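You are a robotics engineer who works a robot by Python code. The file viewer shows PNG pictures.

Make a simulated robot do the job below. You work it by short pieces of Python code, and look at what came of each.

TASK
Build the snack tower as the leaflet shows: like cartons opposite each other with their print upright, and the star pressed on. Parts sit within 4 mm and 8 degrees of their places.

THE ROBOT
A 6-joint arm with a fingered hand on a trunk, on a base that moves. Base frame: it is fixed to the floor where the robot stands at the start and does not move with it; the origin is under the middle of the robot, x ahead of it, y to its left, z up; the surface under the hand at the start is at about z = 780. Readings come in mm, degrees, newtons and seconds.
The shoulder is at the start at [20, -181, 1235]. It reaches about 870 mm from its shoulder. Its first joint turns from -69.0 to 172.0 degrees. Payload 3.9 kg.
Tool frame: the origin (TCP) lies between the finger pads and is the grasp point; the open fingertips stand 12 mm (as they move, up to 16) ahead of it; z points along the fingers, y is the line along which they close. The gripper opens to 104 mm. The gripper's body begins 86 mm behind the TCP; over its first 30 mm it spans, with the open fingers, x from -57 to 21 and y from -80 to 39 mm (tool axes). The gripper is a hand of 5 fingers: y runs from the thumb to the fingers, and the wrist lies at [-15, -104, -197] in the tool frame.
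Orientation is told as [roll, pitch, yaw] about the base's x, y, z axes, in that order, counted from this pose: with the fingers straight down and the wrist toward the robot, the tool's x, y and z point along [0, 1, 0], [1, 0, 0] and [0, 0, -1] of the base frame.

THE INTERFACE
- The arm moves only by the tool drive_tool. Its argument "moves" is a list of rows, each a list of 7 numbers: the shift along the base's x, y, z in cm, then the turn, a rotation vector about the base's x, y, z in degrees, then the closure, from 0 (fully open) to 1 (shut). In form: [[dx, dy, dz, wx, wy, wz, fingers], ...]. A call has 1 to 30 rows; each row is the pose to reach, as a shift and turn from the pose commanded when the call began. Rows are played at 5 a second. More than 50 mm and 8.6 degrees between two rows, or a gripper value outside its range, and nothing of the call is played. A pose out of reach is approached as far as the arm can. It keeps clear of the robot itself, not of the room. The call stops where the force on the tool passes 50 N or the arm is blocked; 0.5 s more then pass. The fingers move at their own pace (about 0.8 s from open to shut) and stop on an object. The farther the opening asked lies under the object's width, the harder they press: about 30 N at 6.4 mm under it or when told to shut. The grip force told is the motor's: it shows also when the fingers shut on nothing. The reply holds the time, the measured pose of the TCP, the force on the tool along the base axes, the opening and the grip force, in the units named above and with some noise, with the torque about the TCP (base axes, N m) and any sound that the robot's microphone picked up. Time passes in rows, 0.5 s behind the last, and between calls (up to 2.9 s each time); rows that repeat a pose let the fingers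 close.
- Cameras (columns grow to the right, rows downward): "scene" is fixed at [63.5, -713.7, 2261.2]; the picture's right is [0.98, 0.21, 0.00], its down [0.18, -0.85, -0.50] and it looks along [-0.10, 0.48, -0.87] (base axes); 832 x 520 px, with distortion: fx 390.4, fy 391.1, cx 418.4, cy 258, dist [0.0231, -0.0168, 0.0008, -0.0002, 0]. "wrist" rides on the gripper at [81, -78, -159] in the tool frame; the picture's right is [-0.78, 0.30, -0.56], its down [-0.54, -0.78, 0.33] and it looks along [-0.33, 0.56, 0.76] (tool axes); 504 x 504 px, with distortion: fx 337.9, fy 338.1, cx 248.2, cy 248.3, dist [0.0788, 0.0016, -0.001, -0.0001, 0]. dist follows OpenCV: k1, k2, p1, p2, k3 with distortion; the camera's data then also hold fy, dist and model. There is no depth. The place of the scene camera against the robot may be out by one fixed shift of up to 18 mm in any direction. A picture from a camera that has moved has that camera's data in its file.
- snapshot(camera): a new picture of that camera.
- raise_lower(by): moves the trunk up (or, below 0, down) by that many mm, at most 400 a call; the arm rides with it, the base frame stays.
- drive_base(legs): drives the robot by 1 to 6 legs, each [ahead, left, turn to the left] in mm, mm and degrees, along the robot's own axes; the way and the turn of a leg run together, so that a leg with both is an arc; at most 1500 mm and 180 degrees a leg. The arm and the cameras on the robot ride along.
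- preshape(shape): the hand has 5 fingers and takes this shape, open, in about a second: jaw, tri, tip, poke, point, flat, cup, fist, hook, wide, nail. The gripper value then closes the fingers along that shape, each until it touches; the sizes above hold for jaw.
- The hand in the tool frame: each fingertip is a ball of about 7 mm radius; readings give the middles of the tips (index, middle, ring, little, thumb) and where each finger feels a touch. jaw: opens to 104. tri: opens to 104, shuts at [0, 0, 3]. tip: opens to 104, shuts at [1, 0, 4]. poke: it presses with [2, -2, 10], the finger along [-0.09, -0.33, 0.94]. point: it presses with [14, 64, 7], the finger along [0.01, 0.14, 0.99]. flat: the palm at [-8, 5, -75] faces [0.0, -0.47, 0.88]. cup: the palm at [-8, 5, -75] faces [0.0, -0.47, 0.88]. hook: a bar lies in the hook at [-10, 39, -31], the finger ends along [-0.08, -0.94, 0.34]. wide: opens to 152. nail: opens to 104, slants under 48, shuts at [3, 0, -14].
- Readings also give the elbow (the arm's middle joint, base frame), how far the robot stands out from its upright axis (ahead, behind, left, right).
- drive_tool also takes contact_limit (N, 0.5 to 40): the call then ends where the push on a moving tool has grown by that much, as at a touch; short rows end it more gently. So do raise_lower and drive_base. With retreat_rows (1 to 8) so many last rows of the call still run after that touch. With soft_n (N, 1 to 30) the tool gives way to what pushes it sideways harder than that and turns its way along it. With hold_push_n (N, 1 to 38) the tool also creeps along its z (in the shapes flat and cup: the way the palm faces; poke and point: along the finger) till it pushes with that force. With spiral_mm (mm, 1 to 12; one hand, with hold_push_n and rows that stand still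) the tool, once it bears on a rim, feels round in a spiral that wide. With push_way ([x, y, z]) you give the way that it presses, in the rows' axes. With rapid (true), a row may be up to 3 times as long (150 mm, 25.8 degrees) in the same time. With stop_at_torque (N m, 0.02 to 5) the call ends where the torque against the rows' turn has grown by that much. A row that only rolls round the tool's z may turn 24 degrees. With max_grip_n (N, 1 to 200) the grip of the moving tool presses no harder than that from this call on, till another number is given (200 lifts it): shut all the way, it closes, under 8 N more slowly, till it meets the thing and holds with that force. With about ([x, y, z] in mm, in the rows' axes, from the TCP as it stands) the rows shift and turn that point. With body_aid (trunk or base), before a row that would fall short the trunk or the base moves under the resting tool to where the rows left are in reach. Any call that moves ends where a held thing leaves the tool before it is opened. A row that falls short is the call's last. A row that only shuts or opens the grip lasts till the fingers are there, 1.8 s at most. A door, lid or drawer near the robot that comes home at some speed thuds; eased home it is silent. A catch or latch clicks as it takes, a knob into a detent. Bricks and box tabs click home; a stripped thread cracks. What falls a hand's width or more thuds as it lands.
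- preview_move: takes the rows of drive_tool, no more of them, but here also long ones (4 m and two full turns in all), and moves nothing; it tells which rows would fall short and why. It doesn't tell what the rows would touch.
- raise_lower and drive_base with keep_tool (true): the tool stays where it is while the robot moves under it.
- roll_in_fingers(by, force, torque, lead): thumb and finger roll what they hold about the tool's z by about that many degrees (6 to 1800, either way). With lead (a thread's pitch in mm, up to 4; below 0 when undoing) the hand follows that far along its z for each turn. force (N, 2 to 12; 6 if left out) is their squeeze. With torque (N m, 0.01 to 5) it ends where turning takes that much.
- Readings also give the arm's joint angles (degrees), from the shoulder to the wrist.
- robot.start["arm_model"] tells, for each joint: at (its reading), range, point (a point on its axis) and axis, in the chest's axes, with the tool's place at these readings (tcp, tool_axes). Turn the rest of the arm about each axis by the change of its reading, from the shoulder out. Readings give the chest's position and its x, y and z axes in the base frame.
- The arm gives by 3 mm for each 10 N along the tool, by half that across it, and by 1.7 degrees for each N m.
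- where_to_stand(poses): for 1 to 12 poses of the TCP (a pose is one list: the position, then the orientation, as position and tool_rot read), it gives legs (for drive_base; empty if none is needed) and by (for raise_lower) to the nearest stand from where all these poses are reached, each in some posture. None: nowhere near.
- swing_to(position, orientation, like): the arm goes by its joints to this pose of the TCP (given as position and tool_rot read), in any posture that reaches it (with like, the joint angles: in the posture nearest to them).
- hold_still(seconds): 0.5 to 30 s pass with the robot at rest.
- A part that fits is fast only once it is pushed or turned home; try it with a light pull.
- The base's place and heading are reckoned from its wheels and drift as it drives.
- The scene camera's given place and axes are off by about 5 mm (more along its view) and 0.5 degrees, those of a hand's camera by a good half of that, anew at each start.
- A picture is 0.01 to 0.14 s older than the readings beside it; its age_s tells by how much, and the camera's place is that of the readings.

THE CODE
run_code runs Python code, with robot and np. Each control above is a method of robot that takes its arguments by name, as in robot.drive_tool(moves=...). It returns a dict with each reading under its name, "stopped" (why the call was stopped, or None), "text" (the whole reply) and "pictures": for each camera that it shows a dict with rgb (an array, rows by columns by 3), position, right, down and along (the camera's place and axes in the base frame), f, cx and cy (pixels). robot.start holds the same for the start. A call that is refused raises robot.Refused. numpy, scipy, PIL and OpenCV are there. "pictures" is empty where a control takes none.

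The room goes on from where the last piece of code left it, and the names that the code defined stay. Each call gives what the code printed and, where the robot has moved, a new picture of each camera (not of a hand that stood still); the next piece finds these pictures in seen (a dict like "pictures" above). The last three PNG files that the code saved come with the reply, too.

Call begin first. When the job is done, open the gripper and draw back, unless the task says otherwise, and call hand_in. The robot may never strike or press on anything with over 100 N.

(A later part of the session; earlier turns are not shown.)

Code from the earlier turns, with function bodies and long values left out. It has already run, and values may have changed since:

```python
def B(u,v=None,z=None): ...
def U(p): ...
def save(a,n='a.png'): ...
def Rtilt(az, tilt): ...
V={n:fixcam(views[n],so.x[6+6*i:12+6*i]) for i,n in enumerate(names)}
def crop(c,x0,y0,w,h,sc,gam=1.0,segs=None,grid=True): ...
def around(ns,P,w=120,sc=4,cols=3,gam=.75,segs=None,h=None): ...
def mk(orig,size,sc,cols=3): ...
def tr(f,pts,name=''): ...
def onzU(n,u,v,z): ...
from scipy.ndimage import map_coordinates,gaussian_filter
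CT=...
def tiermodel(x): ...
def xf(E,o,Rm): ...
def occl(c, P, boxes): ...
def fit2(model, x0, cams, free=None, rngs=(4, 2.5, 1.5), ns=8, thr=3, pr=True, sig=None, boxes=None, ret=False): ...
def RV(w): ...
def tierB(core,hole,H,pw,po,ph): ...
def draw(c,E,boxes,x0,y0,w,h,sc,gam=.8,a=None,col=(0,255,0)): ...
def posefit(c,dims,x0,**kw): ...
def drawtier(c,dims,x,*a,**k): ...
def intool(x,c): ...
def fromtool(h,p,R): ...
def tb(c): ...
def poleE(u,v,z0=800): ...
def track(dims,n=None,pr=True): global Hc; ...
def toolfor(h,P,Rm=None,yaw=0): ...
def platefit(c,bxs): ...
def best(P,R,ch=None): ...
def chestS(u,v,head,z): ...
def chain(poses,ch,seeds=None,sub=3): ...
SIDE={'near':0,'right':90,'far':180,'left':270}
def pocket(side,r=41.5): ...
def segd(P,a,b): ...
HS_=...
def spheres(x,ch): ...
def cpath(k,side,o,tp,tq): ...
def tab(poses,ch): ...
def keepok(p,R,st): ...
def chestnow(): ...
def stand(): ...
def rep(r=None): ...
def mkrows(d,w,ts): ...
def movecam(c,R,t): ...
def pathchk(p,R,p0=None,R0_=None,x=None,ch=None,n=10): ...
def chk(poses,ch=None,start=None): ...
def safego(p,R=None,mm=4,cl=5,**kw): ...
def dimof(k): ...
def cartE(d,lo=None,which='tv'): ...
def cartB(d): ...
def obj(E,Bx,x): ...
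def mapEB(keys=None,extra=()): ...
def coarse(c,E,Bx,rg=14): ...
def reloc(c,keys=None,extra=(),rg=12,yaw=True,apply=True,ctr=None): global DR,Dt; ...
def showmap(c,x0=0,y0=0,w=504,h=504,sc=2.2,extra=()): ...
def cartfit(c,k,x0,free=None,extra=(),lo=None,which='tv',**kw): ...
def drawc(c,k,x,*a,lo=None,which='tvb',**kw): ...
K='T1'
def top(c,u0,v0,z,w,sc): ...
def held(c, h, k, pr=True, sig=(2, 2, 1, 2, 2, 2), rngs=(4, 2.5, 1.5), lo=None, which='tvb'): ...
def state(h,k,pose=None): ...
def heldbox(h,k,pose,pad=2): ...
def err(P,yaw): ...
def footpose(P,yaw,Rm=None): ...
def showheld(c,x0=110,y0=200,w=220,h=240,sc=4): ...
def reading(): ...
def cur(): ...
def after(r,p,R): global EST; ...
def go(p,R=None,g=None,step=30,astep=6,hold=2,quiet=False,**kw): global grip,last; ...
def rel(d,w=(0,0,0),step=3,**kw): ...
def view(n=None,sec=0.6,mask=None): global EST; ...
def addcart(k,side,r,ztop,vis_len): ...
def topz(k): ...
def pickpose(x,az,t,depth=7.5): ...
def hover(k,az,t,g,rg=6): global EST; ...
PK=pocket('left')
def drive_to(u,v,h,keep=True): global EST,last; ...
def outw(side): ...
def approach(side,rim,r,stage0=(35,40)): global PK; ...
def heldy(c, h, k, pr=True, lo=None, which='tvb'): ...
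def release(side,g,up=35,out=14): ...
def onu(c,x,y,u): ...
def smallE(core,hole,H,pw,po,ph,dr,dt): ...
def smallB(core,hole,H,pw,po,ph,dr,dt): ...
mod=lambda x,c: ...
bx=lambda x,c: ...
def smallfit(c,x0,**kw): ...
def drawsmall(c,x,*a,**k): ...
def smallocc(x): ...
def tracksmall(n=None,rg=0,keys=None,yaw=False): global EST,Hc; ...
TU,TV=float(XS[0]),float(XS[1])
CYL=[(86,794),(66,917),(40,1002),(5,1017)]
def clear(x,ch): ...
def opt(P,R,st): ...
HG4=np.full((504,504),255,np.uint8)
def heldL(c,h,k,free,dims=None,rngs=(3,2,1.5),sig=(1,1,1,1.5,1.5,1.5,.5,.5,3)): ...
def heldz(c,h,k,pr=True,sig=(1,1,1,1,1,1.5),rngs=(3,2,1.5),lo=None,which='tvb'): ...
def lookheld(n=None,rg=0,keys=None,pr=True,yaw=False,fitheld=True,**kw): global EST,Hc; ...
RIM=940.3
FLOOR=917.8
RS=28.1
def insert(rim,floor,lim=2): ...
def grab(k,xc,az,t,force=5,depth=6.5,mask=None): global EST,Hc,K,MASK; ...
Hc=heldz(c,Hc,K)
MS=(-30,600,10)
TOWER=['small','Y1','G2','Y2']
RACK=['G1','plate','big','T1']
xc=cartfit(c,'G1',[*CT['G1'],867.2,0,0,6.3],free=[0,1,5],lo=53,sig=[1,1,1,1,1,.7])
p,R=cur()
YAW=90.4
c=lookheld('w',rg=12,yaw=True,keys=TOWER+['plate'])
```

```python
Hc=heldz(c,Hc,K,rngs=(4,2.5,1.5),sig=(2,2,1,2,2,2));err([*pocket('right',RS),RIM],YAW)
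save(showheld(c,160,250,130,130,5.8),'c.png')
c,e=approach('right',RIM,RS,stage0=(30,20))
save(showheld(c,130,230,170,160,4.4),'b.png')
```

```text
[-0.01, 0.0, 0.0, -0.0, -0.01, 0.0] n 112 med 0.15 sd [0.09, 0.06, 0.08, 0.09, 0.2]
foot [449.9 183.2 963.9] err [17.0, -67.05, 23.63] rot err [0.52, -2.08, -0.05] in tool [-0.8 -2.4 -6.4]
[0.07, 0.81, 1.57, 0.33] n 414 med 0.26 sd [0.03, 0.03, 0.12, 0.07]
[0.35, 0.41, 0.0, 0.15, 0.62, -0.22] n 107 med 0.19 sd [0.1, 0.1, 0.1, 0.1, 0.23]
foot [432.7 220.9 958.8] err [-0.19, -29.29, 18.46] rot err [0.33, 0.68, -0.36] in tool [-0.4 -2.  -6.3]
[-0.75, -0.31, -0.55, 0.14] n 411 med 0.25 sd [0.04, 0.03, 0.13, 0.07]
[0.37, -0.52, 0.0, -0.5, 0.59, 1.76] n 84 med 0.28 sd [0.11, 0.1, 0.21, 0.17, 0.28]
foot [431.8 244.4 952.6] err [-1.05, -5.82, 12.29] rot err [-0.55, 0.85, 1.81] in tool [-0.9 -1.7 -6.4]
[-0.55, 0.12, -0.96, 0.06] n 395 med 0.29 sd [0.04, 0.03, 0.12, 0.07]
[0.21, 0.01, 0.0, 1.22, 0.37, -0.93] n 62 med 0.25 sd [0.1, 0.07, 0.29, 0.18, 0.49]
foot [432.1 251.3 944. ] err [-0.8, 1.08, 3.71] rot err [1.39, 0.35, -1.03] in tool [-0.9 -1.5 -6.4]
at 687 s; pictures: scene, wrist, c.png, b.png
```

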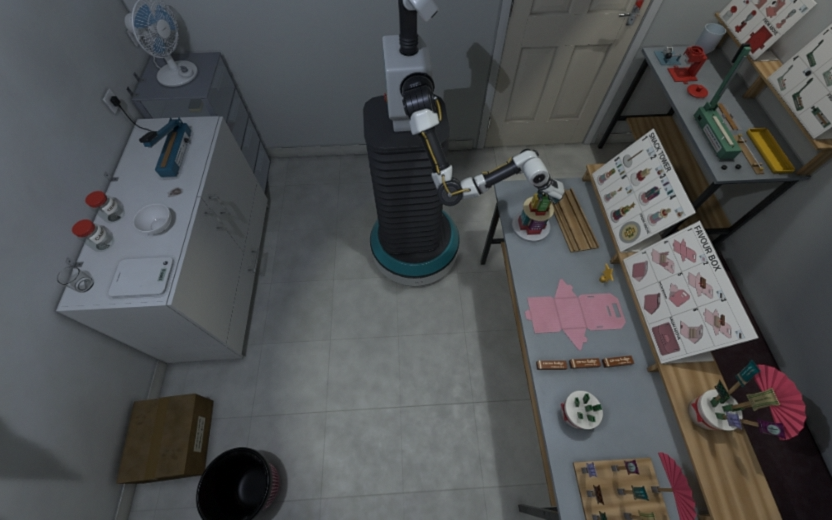

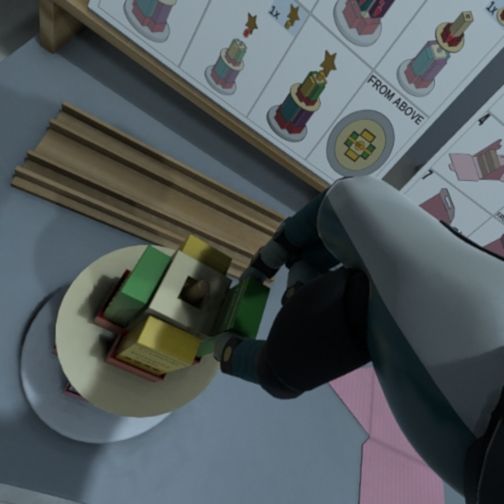

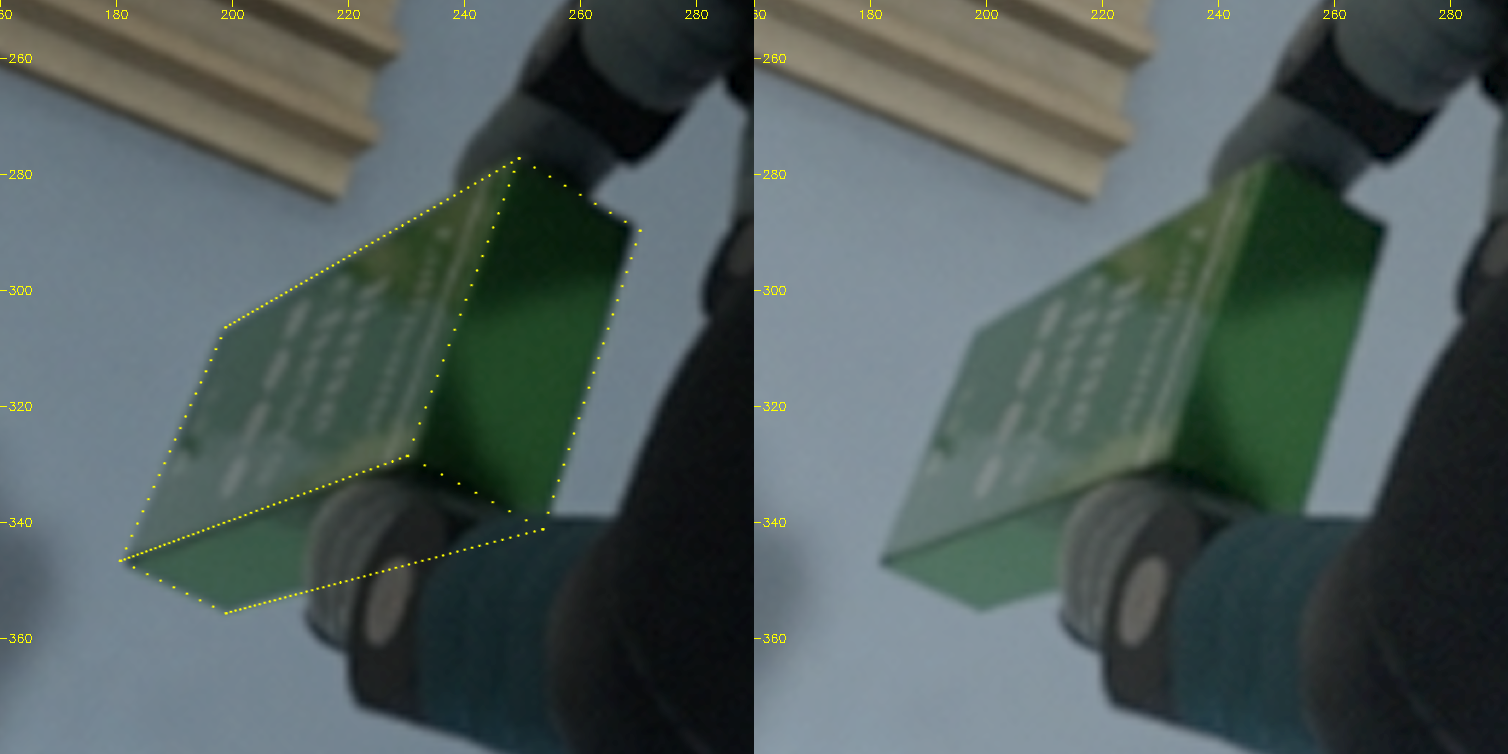

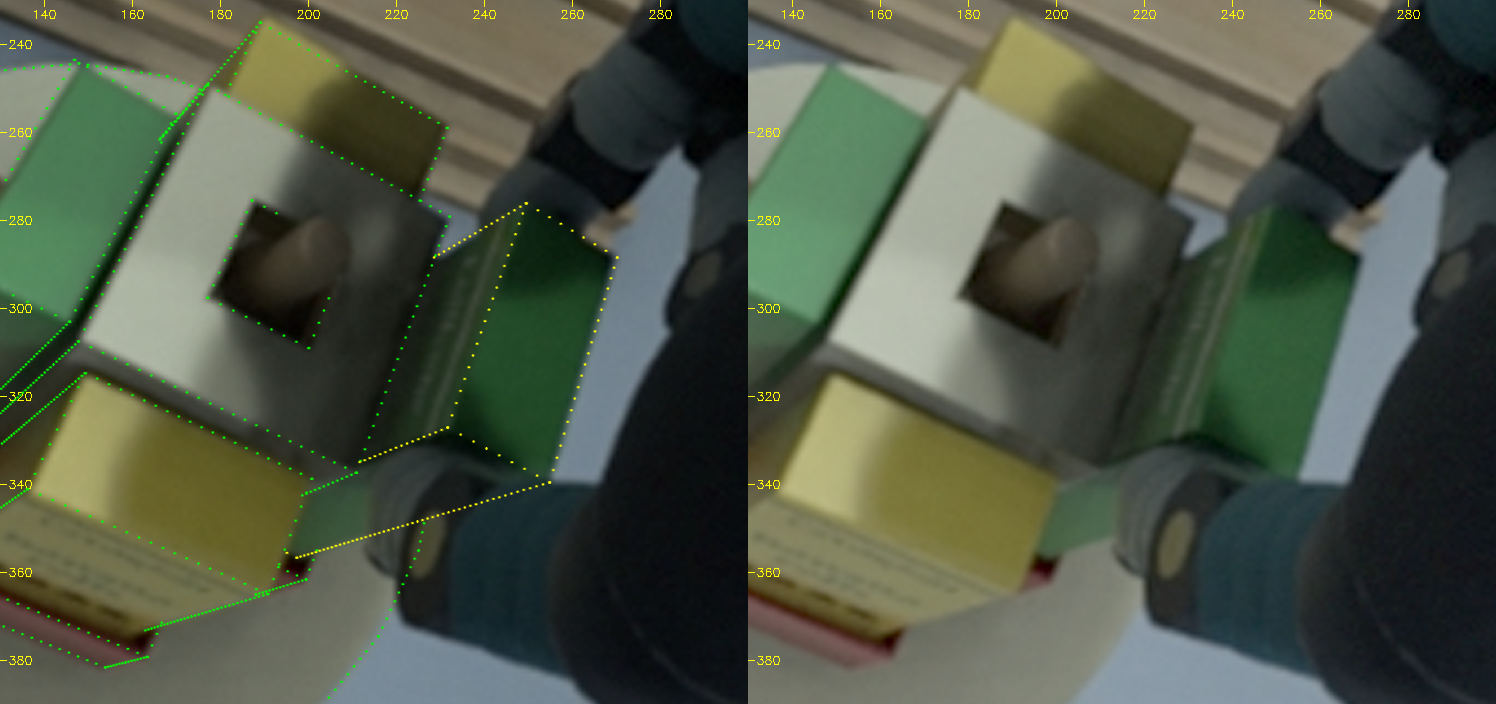

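```python
rel([.6,-.4,0],quiet=True)
r=rel([0,0,-12],step=1,contact_limit=2)
if not r['stopped']:
    r=rel([0,0,-11],step=2,contact_limit=2.5)
    if not r['stopped']: r=rel([0,0,-8],step=.7,contact_limit=2)
c=lookheld(fitheld=False);err([*PK,FLOOR],YAW)
save(showheld(c,130,230,170,160,4.4))
```

```text
t 691.3 U [ 437.1  250.3 1005. ] rpyT [ 5.   0.8 -0.9] F [-0.4  0.1 -0.1] gap 25.6 grip 4.8 J [15, 38, 102, 38, -78, 13] stop None
    touch: [[-0.1, 13.8, 3.3], -, -, -, [0.5, -17.8, 2.6]]
t 693.1 U [435.7 252.4 992.6] rpyT [ 5.   0.8 -0.9] F [-0.1 -0.1 -0.4] gap 25.2 grip 5.4 J [14, 37, 101, 37, -77, 12] stop None
    touch: [[0.3, 13.5, 5.2], -, -, -, [0.0, -18.0, 2.8]]
t 695.3 U [436.4 251.  989.2] rpyT [ 5.   0.8 -0.9] F [-0.1 -0.2  0.1] gap 25.2 grip 5.2 J [14, 37, 101, 37, -76, 12] stop stopped in row 8: the force on the tool changed by as much as was asked; the commanded pose now lies on the row's line, as far along as the tool got
    touch: [[0.0, 14.6, 3.4], -, -, -, [-0.5, -17.8, 3.0]]
[1.17, 0.47, 0.51, 0.0] n 370 med 0.29 sd [0.04, 0.03, 0.1]
foot [432.9 251.6 917.3] err [-0.05, 1.35, -0.54] rot err [1.32, 0.36, -0.96] in tool [-0.9 -1.5 -6.4]
at 696 s; pictures: scene, wrist, a.png
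```

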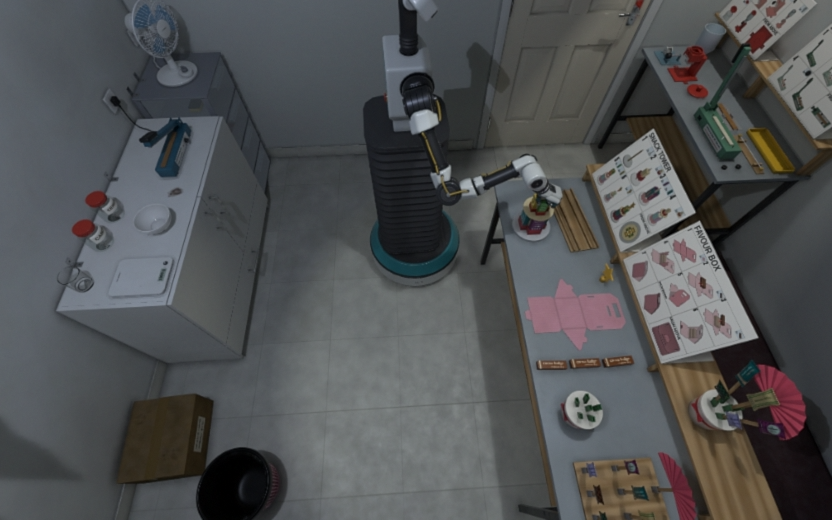

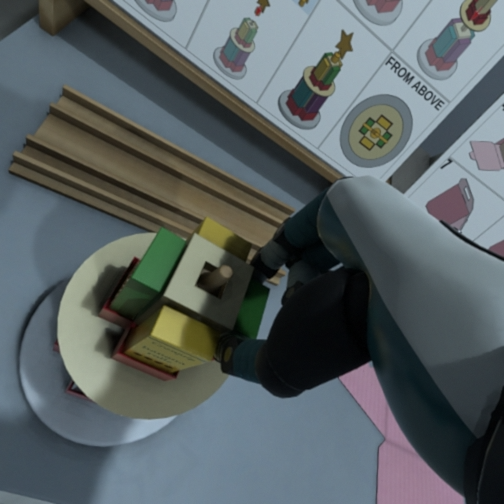

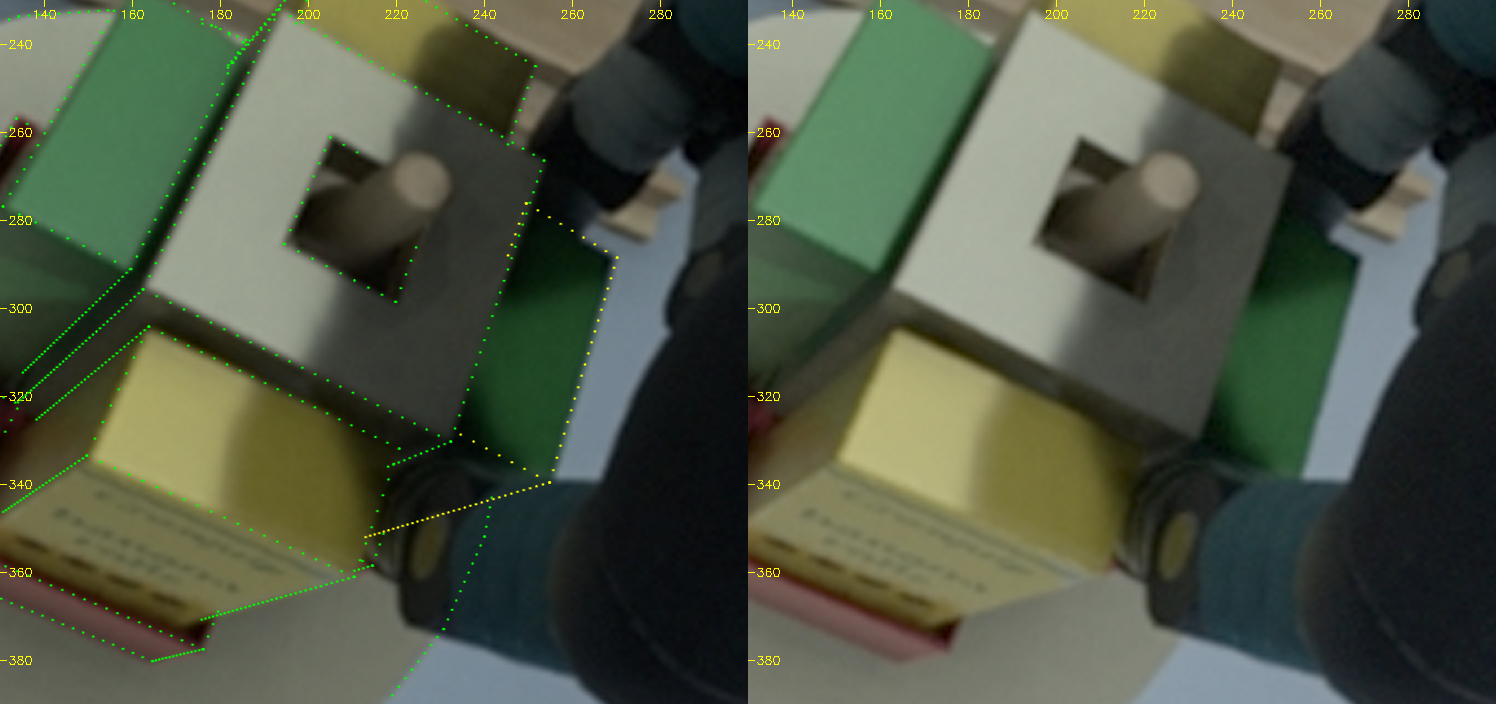

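```python
release('right',.51,out=8)
addcart('G1','right',RS,996.5,52);TOWER=['small','Y1','G2','Y2','G1']
vs=[]
for P,R in ((B(440,215,1070),Rtilt(90,6)),(B(400,200,1070),Rtilt(130,5)),(B(400,300,1100),Rtilt(70,10))):
    safego(P,R,quiet=True);c=view();reloc(c,['small'],rg=0,yaw=False,ctr=[TU,TV,950]);vs.append(c)
for k,side in (('Y1','far'),('Y2','near'),('G2','left'),('G1','right')):
    print(k,pocket(side,RS),end=' ');cartfit(vs,k,[*pocket(side,RS),996.5,0,0,.4+SIDE[side]%180],free=[0,1,2,5],lo=52)
save(np.hstack([c['rgb'] for c in vs]),'b.png')
safego(B(480,150,1090),Rtilt(90,10),quiet=True)
drive_to(-20,330,15,keep=False)
```

```text
t 698.1 U [435.3 250.6 988.6] rpyT [ 5.   0.8 -0.9] F [-0.2  0.1  0.1] gap 50.7 grip 0.1 J [14, 37, 101, 37, -76, 12] stop None
[-0.17, 0.49, -0.45, 0.0] n 292 med 0.25 sd [0.04, 0.04, 0.17]
[0.47, 0.33, 1.21, 0.0] n 306 med 0.15 sd [0.08, 0.06, 0.18]
[-0.49, -1.3, 0.42, 0.0] n 236 med 0.19 sd [0.08, 0.07, 0.27]
Y1 [461.  278.3] [461.32, 278.58, 997.3, 0.0, 0.0, -0.25] n 173 med 0.17 sd [0.09, 0.05, 0.16, 0.32]
Y2 [404.8 278.3] [404.65, 278.31, 997.07, 0.0, 0.0, 0.57] n 255 med 0.23 sd [0.05, 0.03, 0.14, 0.22]
G2 [432.9 306.4] [432.63, 306.03, 996.86, 0.0, 0.0, 88.4] n 215 med 0.23 sd [0.06, 0.04, 0.14, 0.23]
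G1 [432.9 250.2] [432.62, 250.8, 996.66, 0.0, 0.0, 90.22] n 206 med 0.23 sd [0.08, 0.05, 0.17, 0.21]
t 714.6 U [ 642.5  -19.6 1090.4] rpyT [ 9.8 -0.2 12.5] F [-0.1 -0.3  0.5] gap 50.7 grip 0.2 J [36, 47, 79, 53, -82, -1] stop None
stand [-15.4 327.6  15.2]
at 715 s; pictures: scene, wrist, b.png
```

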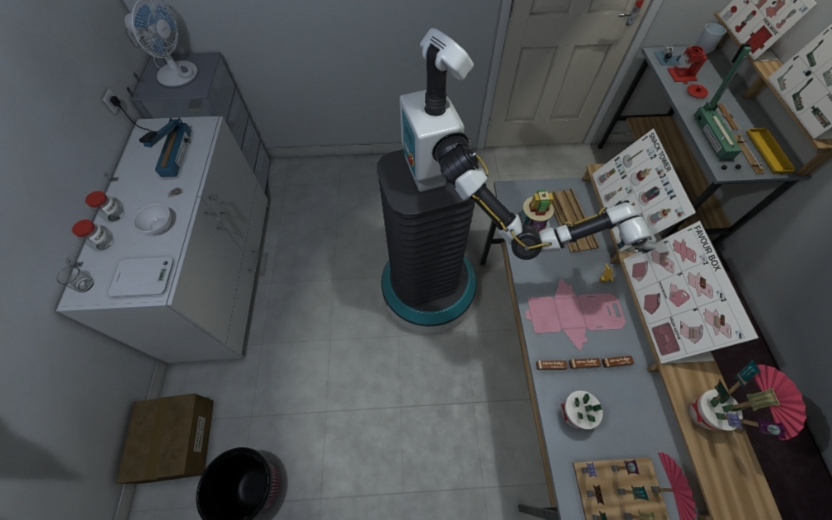

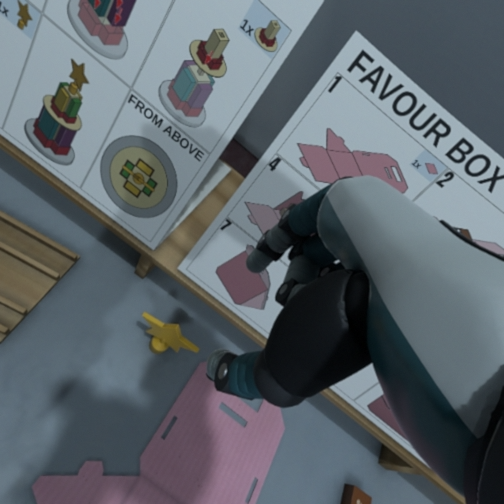

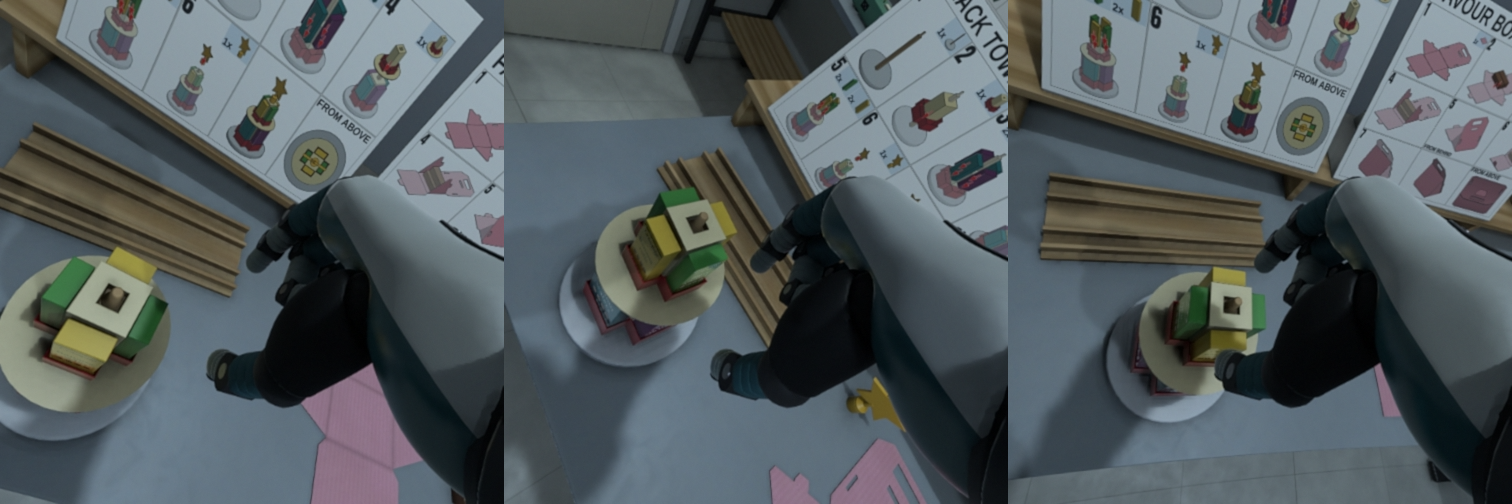

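```python
seq=[('sa',B(590,-60,920),Rtilt(90,10)),('sb',B(610,-20,890),Rtilt(165,-20)),('sc',B(640,-30,930),Rtilt(30,15))]
chk([(p,R) for n,p,R in seq])
for n,p,R in seq:
    safego(p,R,quiet=True);view(n)
save(np.hstack([V[n]['rgb'] for n in ('sa','sb','sc')]),'b.png')
save(around(['sa','sb','sc'],[685,-9,825],170,3))
```

```text
-> [590. -60. 920.] margin 36 clear [240.0, 120.0, 164.0] [11, 47, 78, 51, -55, 9]
  -> [610. -20. 890.] margin 45 clear [226.0, 111.0, 132.0] [27, 41, 60, 71, -70, -91]
  -> [640. -30. 930.] margin 45 clear [136.0, 102.0, 134.0] [25, 25, 70, -7, -70, 76]
at 727 s; pictures: scene, wrist, b.png, a.png
```

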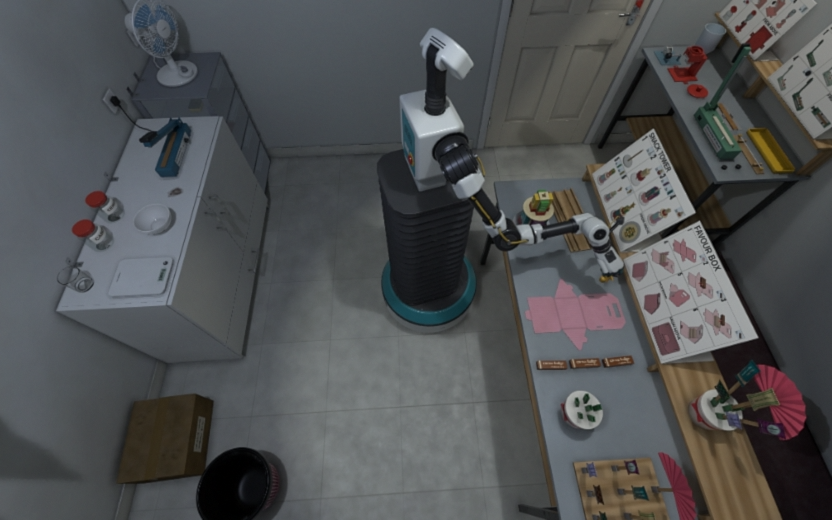

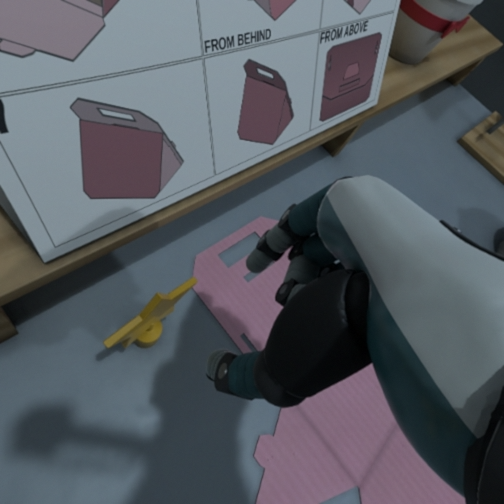

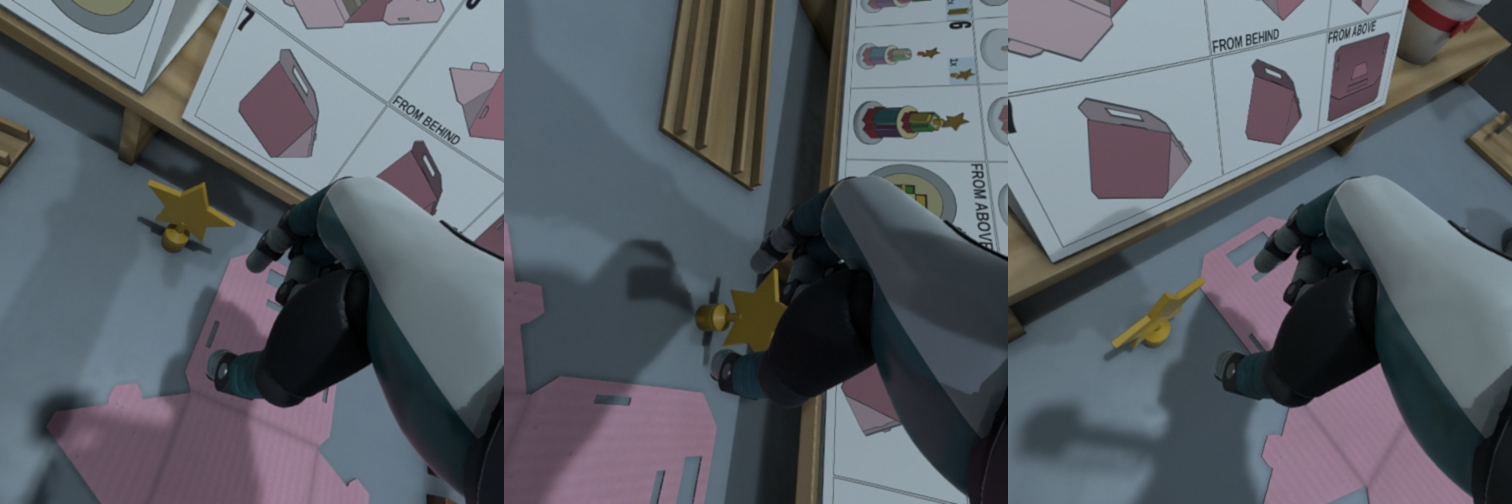

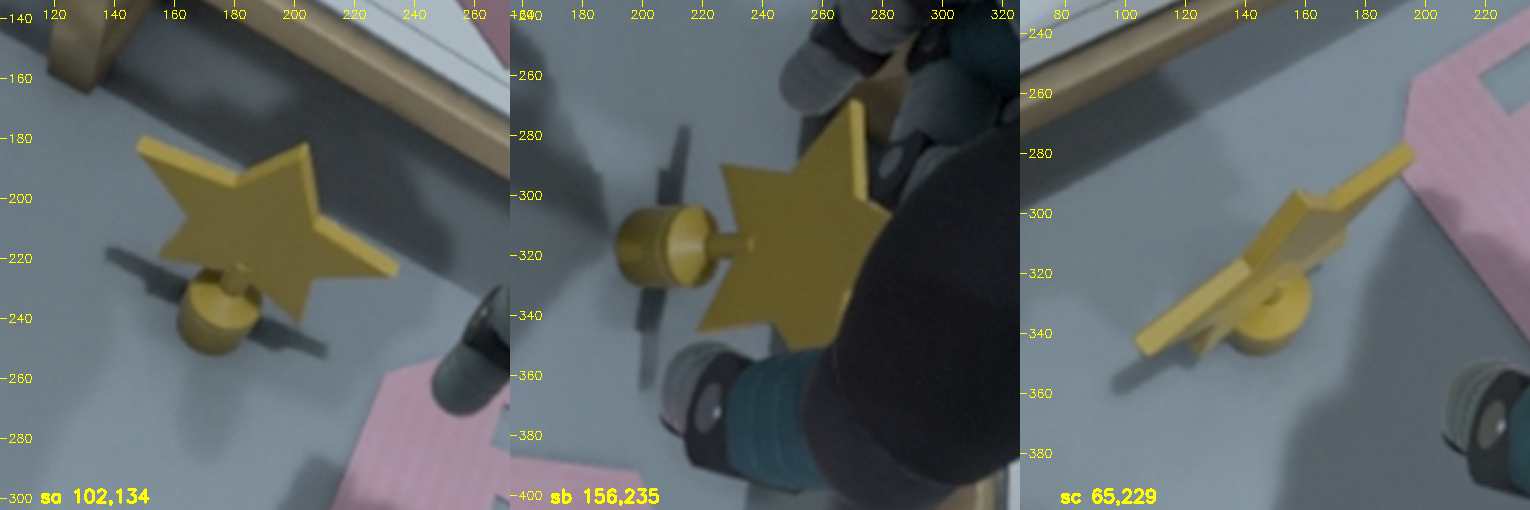

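```python
print(CYL)
print(stand())
```

```text
[(86, 794), (66, 917), (40, 1002), (5, 1017)]
(np.float64(-15.44946454710169), np.float64(327.58733008213085), np.float64(15.24364853858051))
at 727 s; pictures: none, as the robot has not moved
```

```python
f=mk({'sa':(102,134),'sb':(156,235),'sc':(65,229)},510,3)
a=np.hstack([crop(V[n],*o,170,170,3,.8) for n,o in {'sa':(102,134),'sb':(156,235),'sc':(65,229)}.items()])
save(a,'a.png')
save(np.hstack([V[n]['rgb'] for n in ['sa','sb','sc']]),'b.png')
for nm,pts in dict(LA=[(138,150),(849,101),(1146,357)],top=[(306,152),(1318,207)],RA=[(396,277),(1414,160)],LL=[(159,257),(720,164),(1197,358)],RL=[(300,323),(697,331)],sock=[(222,300),(690,246),(1272,305)]).items():
    tr(f,pts,nm)
for n in ['sa','sb','sc']: print(n,U(V[n]['position']))
```

```text
LA [677.3  32.4 853.1] max err 1.3
top [676.8  -6.8 889.1] max err 1.1
RA [681.  -45.4 855.4] max err 1.4
LL [678.2  17.5 807.6] max err 1.3
RL [683.3 -30.7 805.6] max err 0.6
sock [679.6  -6.4 800.4] max err 1.1
sa [ 507.4   -9.5 1089.9]
sb [ 463.6  -64.2 1010.7]
sc [ 629.1   60.4 1103.5]
at 727 s; pictures: a.png, b.png
```

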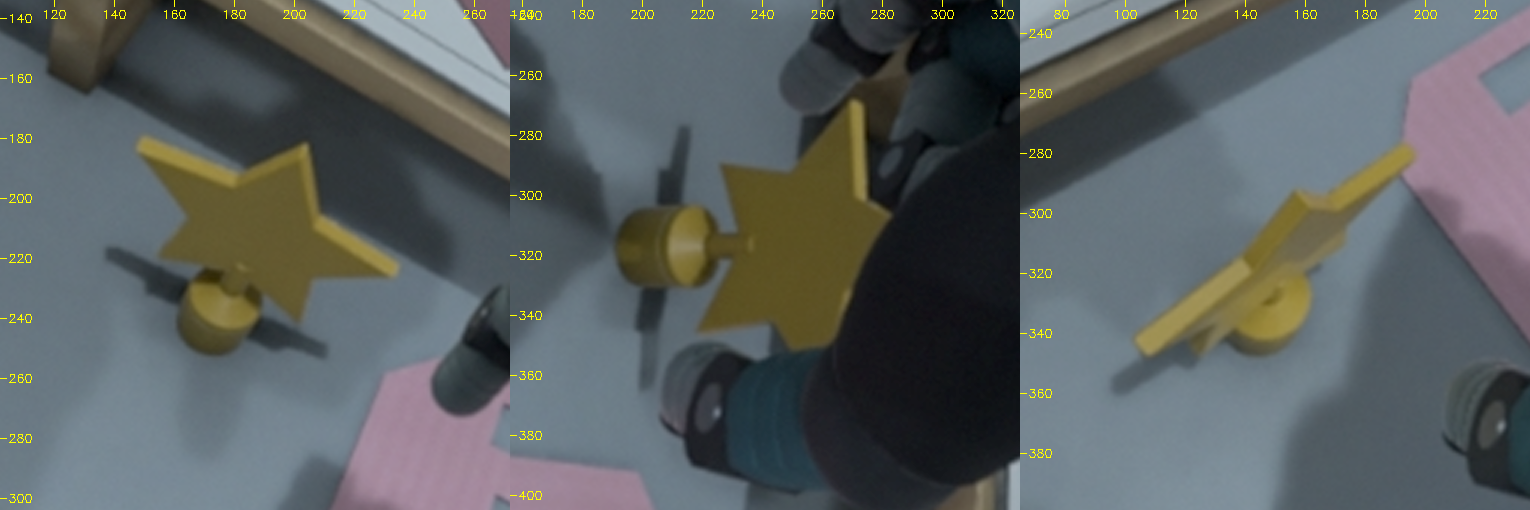

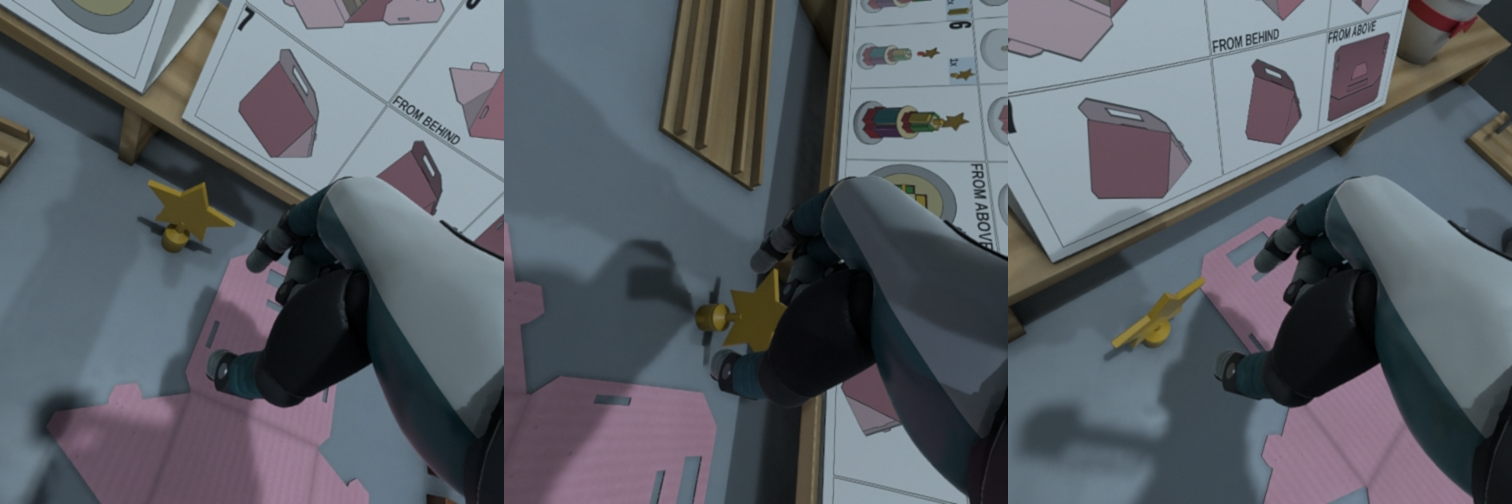

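```python
def cylsil(o,ax,r,z0,z1,c,n=20,top=True,bot=True,r1=None):
    # edges for a cylinder with axis ax through o (table frame)
    r1=r if r1 is None else r1
    d=U(c['position'])-(o+ax*(z0+z1)/2);dh=d-ax*(d@ax);L=np.linalg.norm(dh);e1=dh/L;e2=np.cross(ax,e1);dn=d/np.linalg.norm(d);E=[]
    ph=np.arccos(r/L)
    for s in(1,-1):
        nn=e1*np.cos(ph)+s*e2*np.sin(ph);E.append((o+ax*z0+nn*r,o+ax*z1+nn*r1,dn,dn))
    a=np.linspace(-1.45,1.45,7)
    if bot:
        for i in range(6):E.append(tuple(o+ax*z0+r*(e1*np.cos(t)+e2*np.sin(t)) for t in a[i:i+2])+(dn,dn))
    if top:
        a=np.linspace(0,2*np.pi,13)
        for i in range(12):E.append(tuple(o+ax*z1+r1*(e1*np.cos(t)+e2*np.sin(t)) for t in a[i:i+2])+(dn,dn))
    return E
def starplate(zc,Ro,ri,th):
    P=[np.array([0,(Ro if i%2==0 else ri)*np.sin(np.radians(36*i)),zc+(Ro if i%2==0 else ri)*np.cos(np.radians(36*i))]) for i in range(10)]
    E=[];ex=np.array([1.,0,0]);N=[]
    for i in range(10):
        t=P[(i+1)%10]-P[i];n=np.array([0,-t[2],t[1]]);n/=np.linalg.norm(n);N.append(n)
    for i in range(10):
        for s in(1,-1):E.append((P[i]+s*ex*th/2,P[(i+1)%10]+s*ex*th/2,s*ex,N[i]))
    return E
def starE(x,c,sock=True):
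    # x: u,v,z0,rx,ry,rz, zc,Ro,ri,th, rs,hs
    o=np.array(x[:3]);Rm=RV(x[3:6]);E=xf(starplate(*x[6:10]),o,Rm)
    if sock:E+=cylsil(o,Rm[:,2],x[10],0,x[11],c)
    return E
def starB(x,c=None):
    o=np.array(x[:3]);Rm=RV(x[3:6]);zc,Ro,ri,th=x[6:10];Bx=[]
    for i in range(5):
        Ri=Rm@RV([72*i,0,0]);oc=o+Rm@[0,0,zc]
        w=ri*np.sin(np.radians(36));b=ri*np.cos(np.radians(36))
        for k in range(5):
            top=b+(Ro-b)*k/5;Bx.append((oc,Ri,[-th/2,-w*(1-k/5),0],[th/2,w*(1-k/5),top]))
    return Bx
x0=[681,-6.5,780,0,0,4,64,43,19,5,11,18]
xs=fit2(starE,x0,['sa','sb','sc'],free=[0,1,2,5,6,7,8,9,10,11],boxes=starB,rngs=(5,3,2,1.5))
og={'sa':(102,134),'sb':(156,235),'sc':(65,229)}
save(np.hstack([draw(V[n],starE(xs,V[n]),starB(xs),*o,170,170,3) for n,o in og.items()]))
```

```text
[681.22, -6.47, 778.64, 0.0, 0.0, 3.25, 65.1, 39.87, 20.61, 5.32, 11.84, 21.47] n 624 med 0.26 sd [0.05, 0.03, 0.13, 0.11, 0.17, 0.24, 0.12, 0.1, 0.04, 0.14]
at 727 s; pictures: a.png
```

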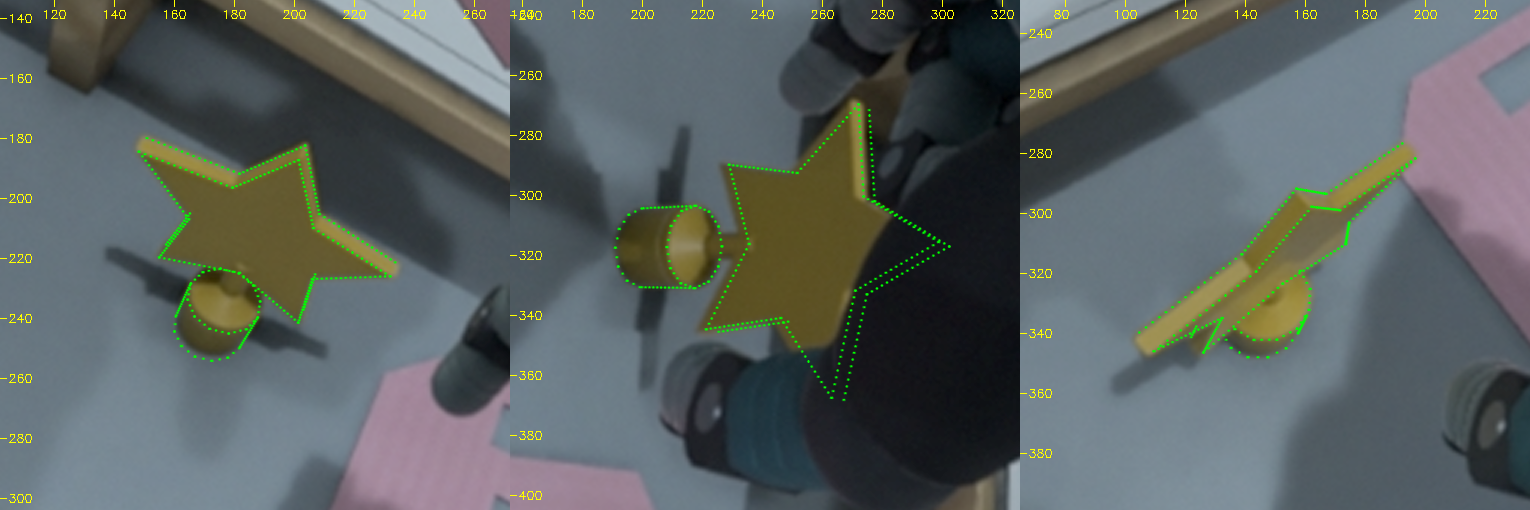

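```python
def ysm(c):
    r=np.sqrt(c['rgb'].astype(float)*255);y=(r[...,0]-r[...,2])
    c['sm']=gaussian_filter(np.dstack([y*1.0,r.mean(2)*.4,0*y]),(0.6,0.6,0))
cs3=[]
for n in ['sa','sb','sc']:
    c=dict(V[n]);ysm(c);cs3.append(c)
x0=[681,-6.5,780,0,0,4,63,43,20,5.5,11.5,19]
xs=fit2(starE,x0,cs3,free=[0,1,2,5,6,7,8,9,10,11],boxes=starB,rngs=(3,2,1.5,1.5))
og={'sa':(132,164),'sb':(176,255),'sc':(90,260)}
save(np.hstack([draw(V[n],starE(xs,V[n]),starB(xs),*o,115,115,5) for n,o in og.items()]))
save(np.hstack([crop(V[n],*o,115,115,5,.7) for n,o in og.items()]),'b.png')
```

```text
[681.09, -6.46, 779.55, 0.0, 0.0, 3.33, 64.46, 38.79, 20.14, 5.66, 11.68, 20.18] n 588 med 0.33 sd [0.06, 0.04, 0.15, 0.12, 0.18, 0.24, 0.14, 0.09, 0.04, 0.18]
at 727 s; pictures: a.png, b.png
```

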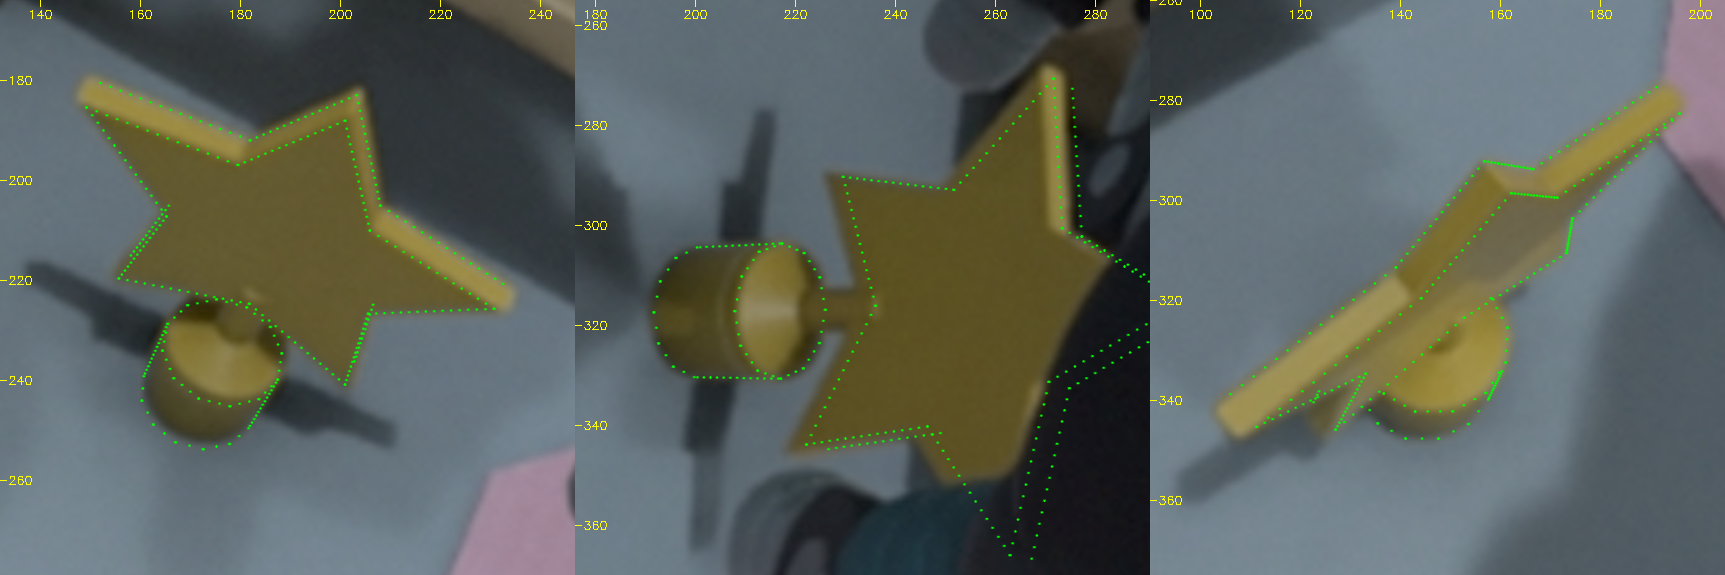

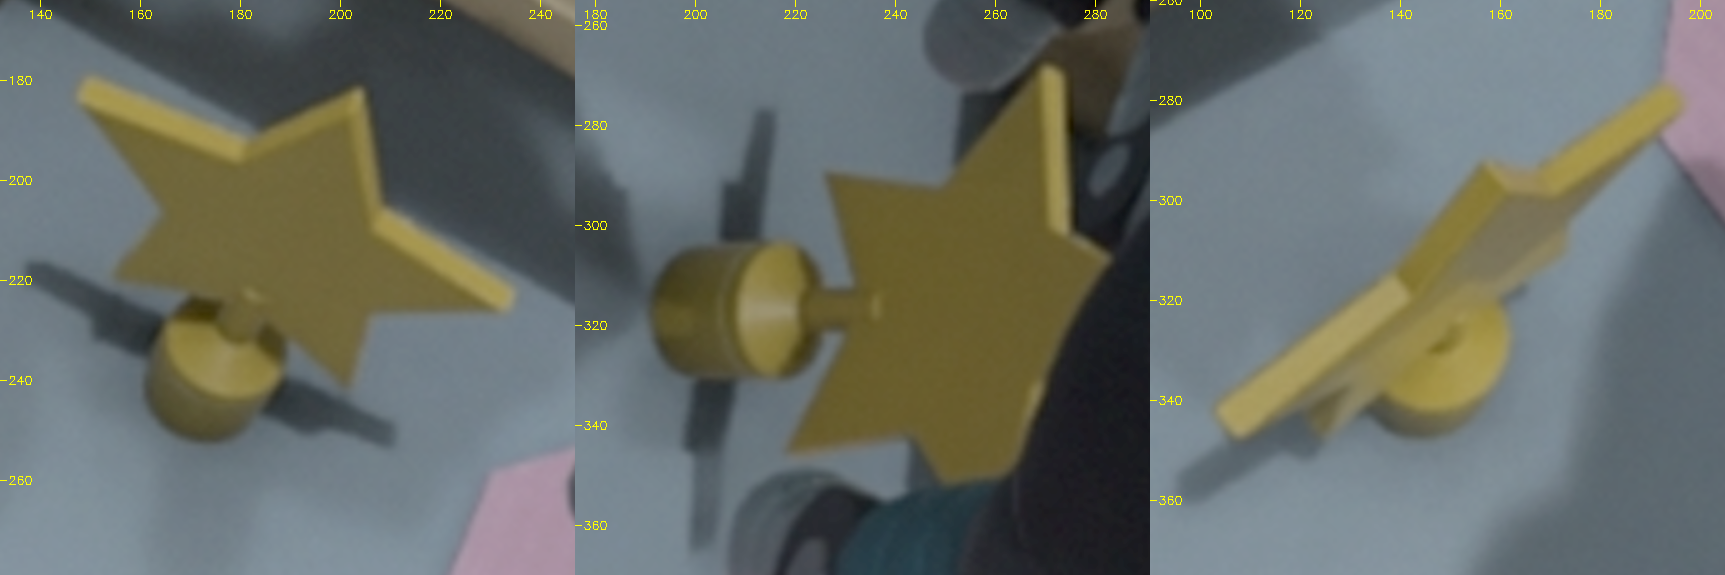

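```python
x0=[681,-6.5,780,0,0,4,61,42,20,6,11.5,19]
xs=fit2(starE,x0,['sa','sb','sc'],free=[0,1,2,5,6,7,8,9,10,11],boxes=starB,rngs=(1.5,1.5,1.2,1.2))
save(np.hstack([draw(V[n],starE(xs,V[n]),starB(xs),*o,115,115,5) for n,o in og.items()]))
```

```text
[681.52, -6.41, 778.37, 0.0, 0.0, 3.46, 62.65, 41.51, 21.19, 5.07, 11.92, 21.48] n 536 med 0.21 sd [0.05, 0.03, 0.12, 0.11, 0.16, 0.26, 0.12, 0.09, 0.04, 0.14]
at 727 s; pictures: a.png
```

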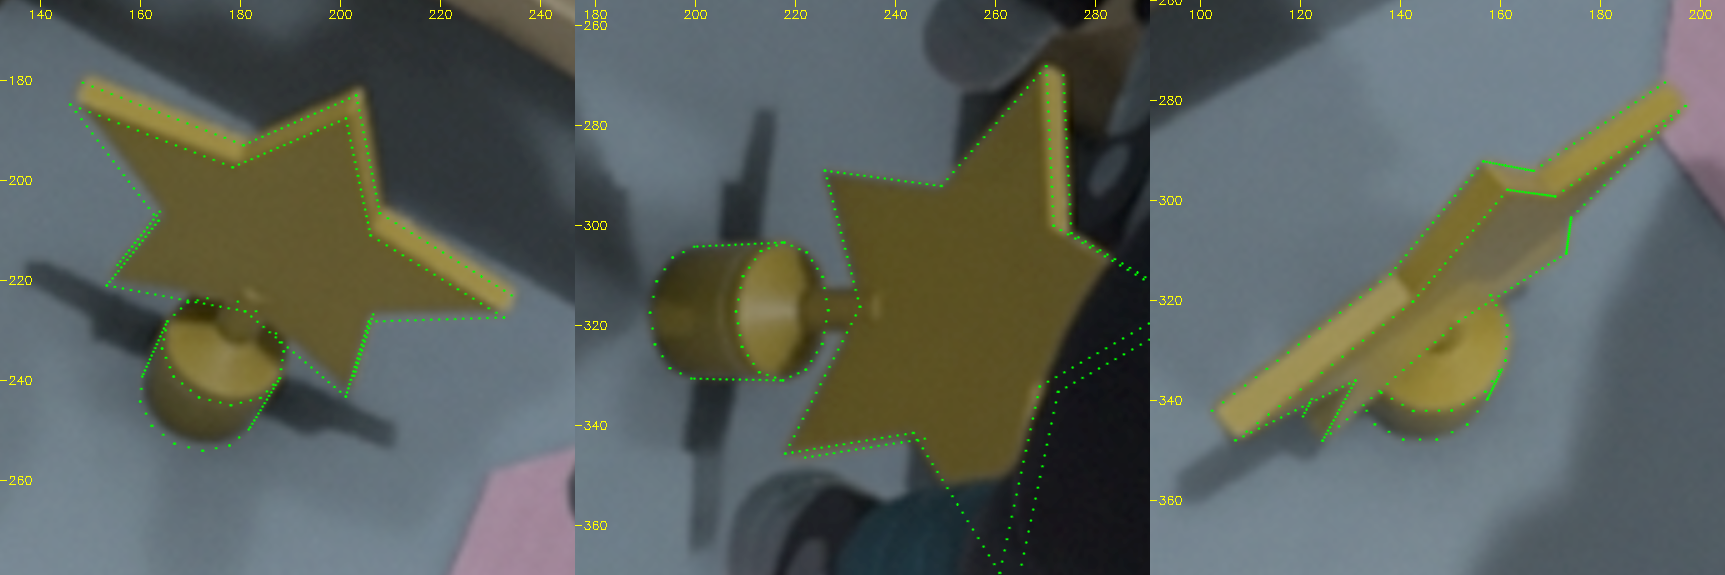

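```python
up=np.array([0,0,1.]);eu=np.array([1.,0,0])
def shelfE(x,c):
    u0,z0,z1,k=x;E=[]
    for v in range(-60,100,20):
        for z in (z0,z1):E.append((np.array([u0+k*v/100,v,z]),np.array([u0+k*(v+20)/100,v+20,z]),up,-eu))
    return E
xsh=[730,858,874,0]
save(np.hstack([draw(V[n],shelfE(xsh,V[n]),None,0,0,400,400,1.5) for n in og]))
for n,(u,v) in [('sa',(120,162)),('sa',(137,165))]: print(onzU(n,u,v,780))
print(HS_)
```

```text
[739.2  80.  780. ]
[746.8  64.9 780. ]
[((-38, -60, -85), 20), ((-38, -60, -110), 20), ((-38, -20, -85), 20), ((-38, -20, -110), 20), ((-38, 20, -85), 20), ((-38, 20, -110), 20), ((4, -60, -85), 20), ((4, -60, -110), 20), ((4, -20, -85), 20), ((4, -20, -110), 20), ((4, 20, -85), 20), ((4, 20, -110), 20), ((-15, -70, -140), 42), ((-15, -104, -197), 45), ((81, -78, -159), 32), ((50, -92, -178), 25), ((-42, 20, -55), 16), ((-27, 20, -45), 15), ((0, -45, -45), 20), ((0, 45, -45), 14)]
at 727 s; pictures: a.png
```

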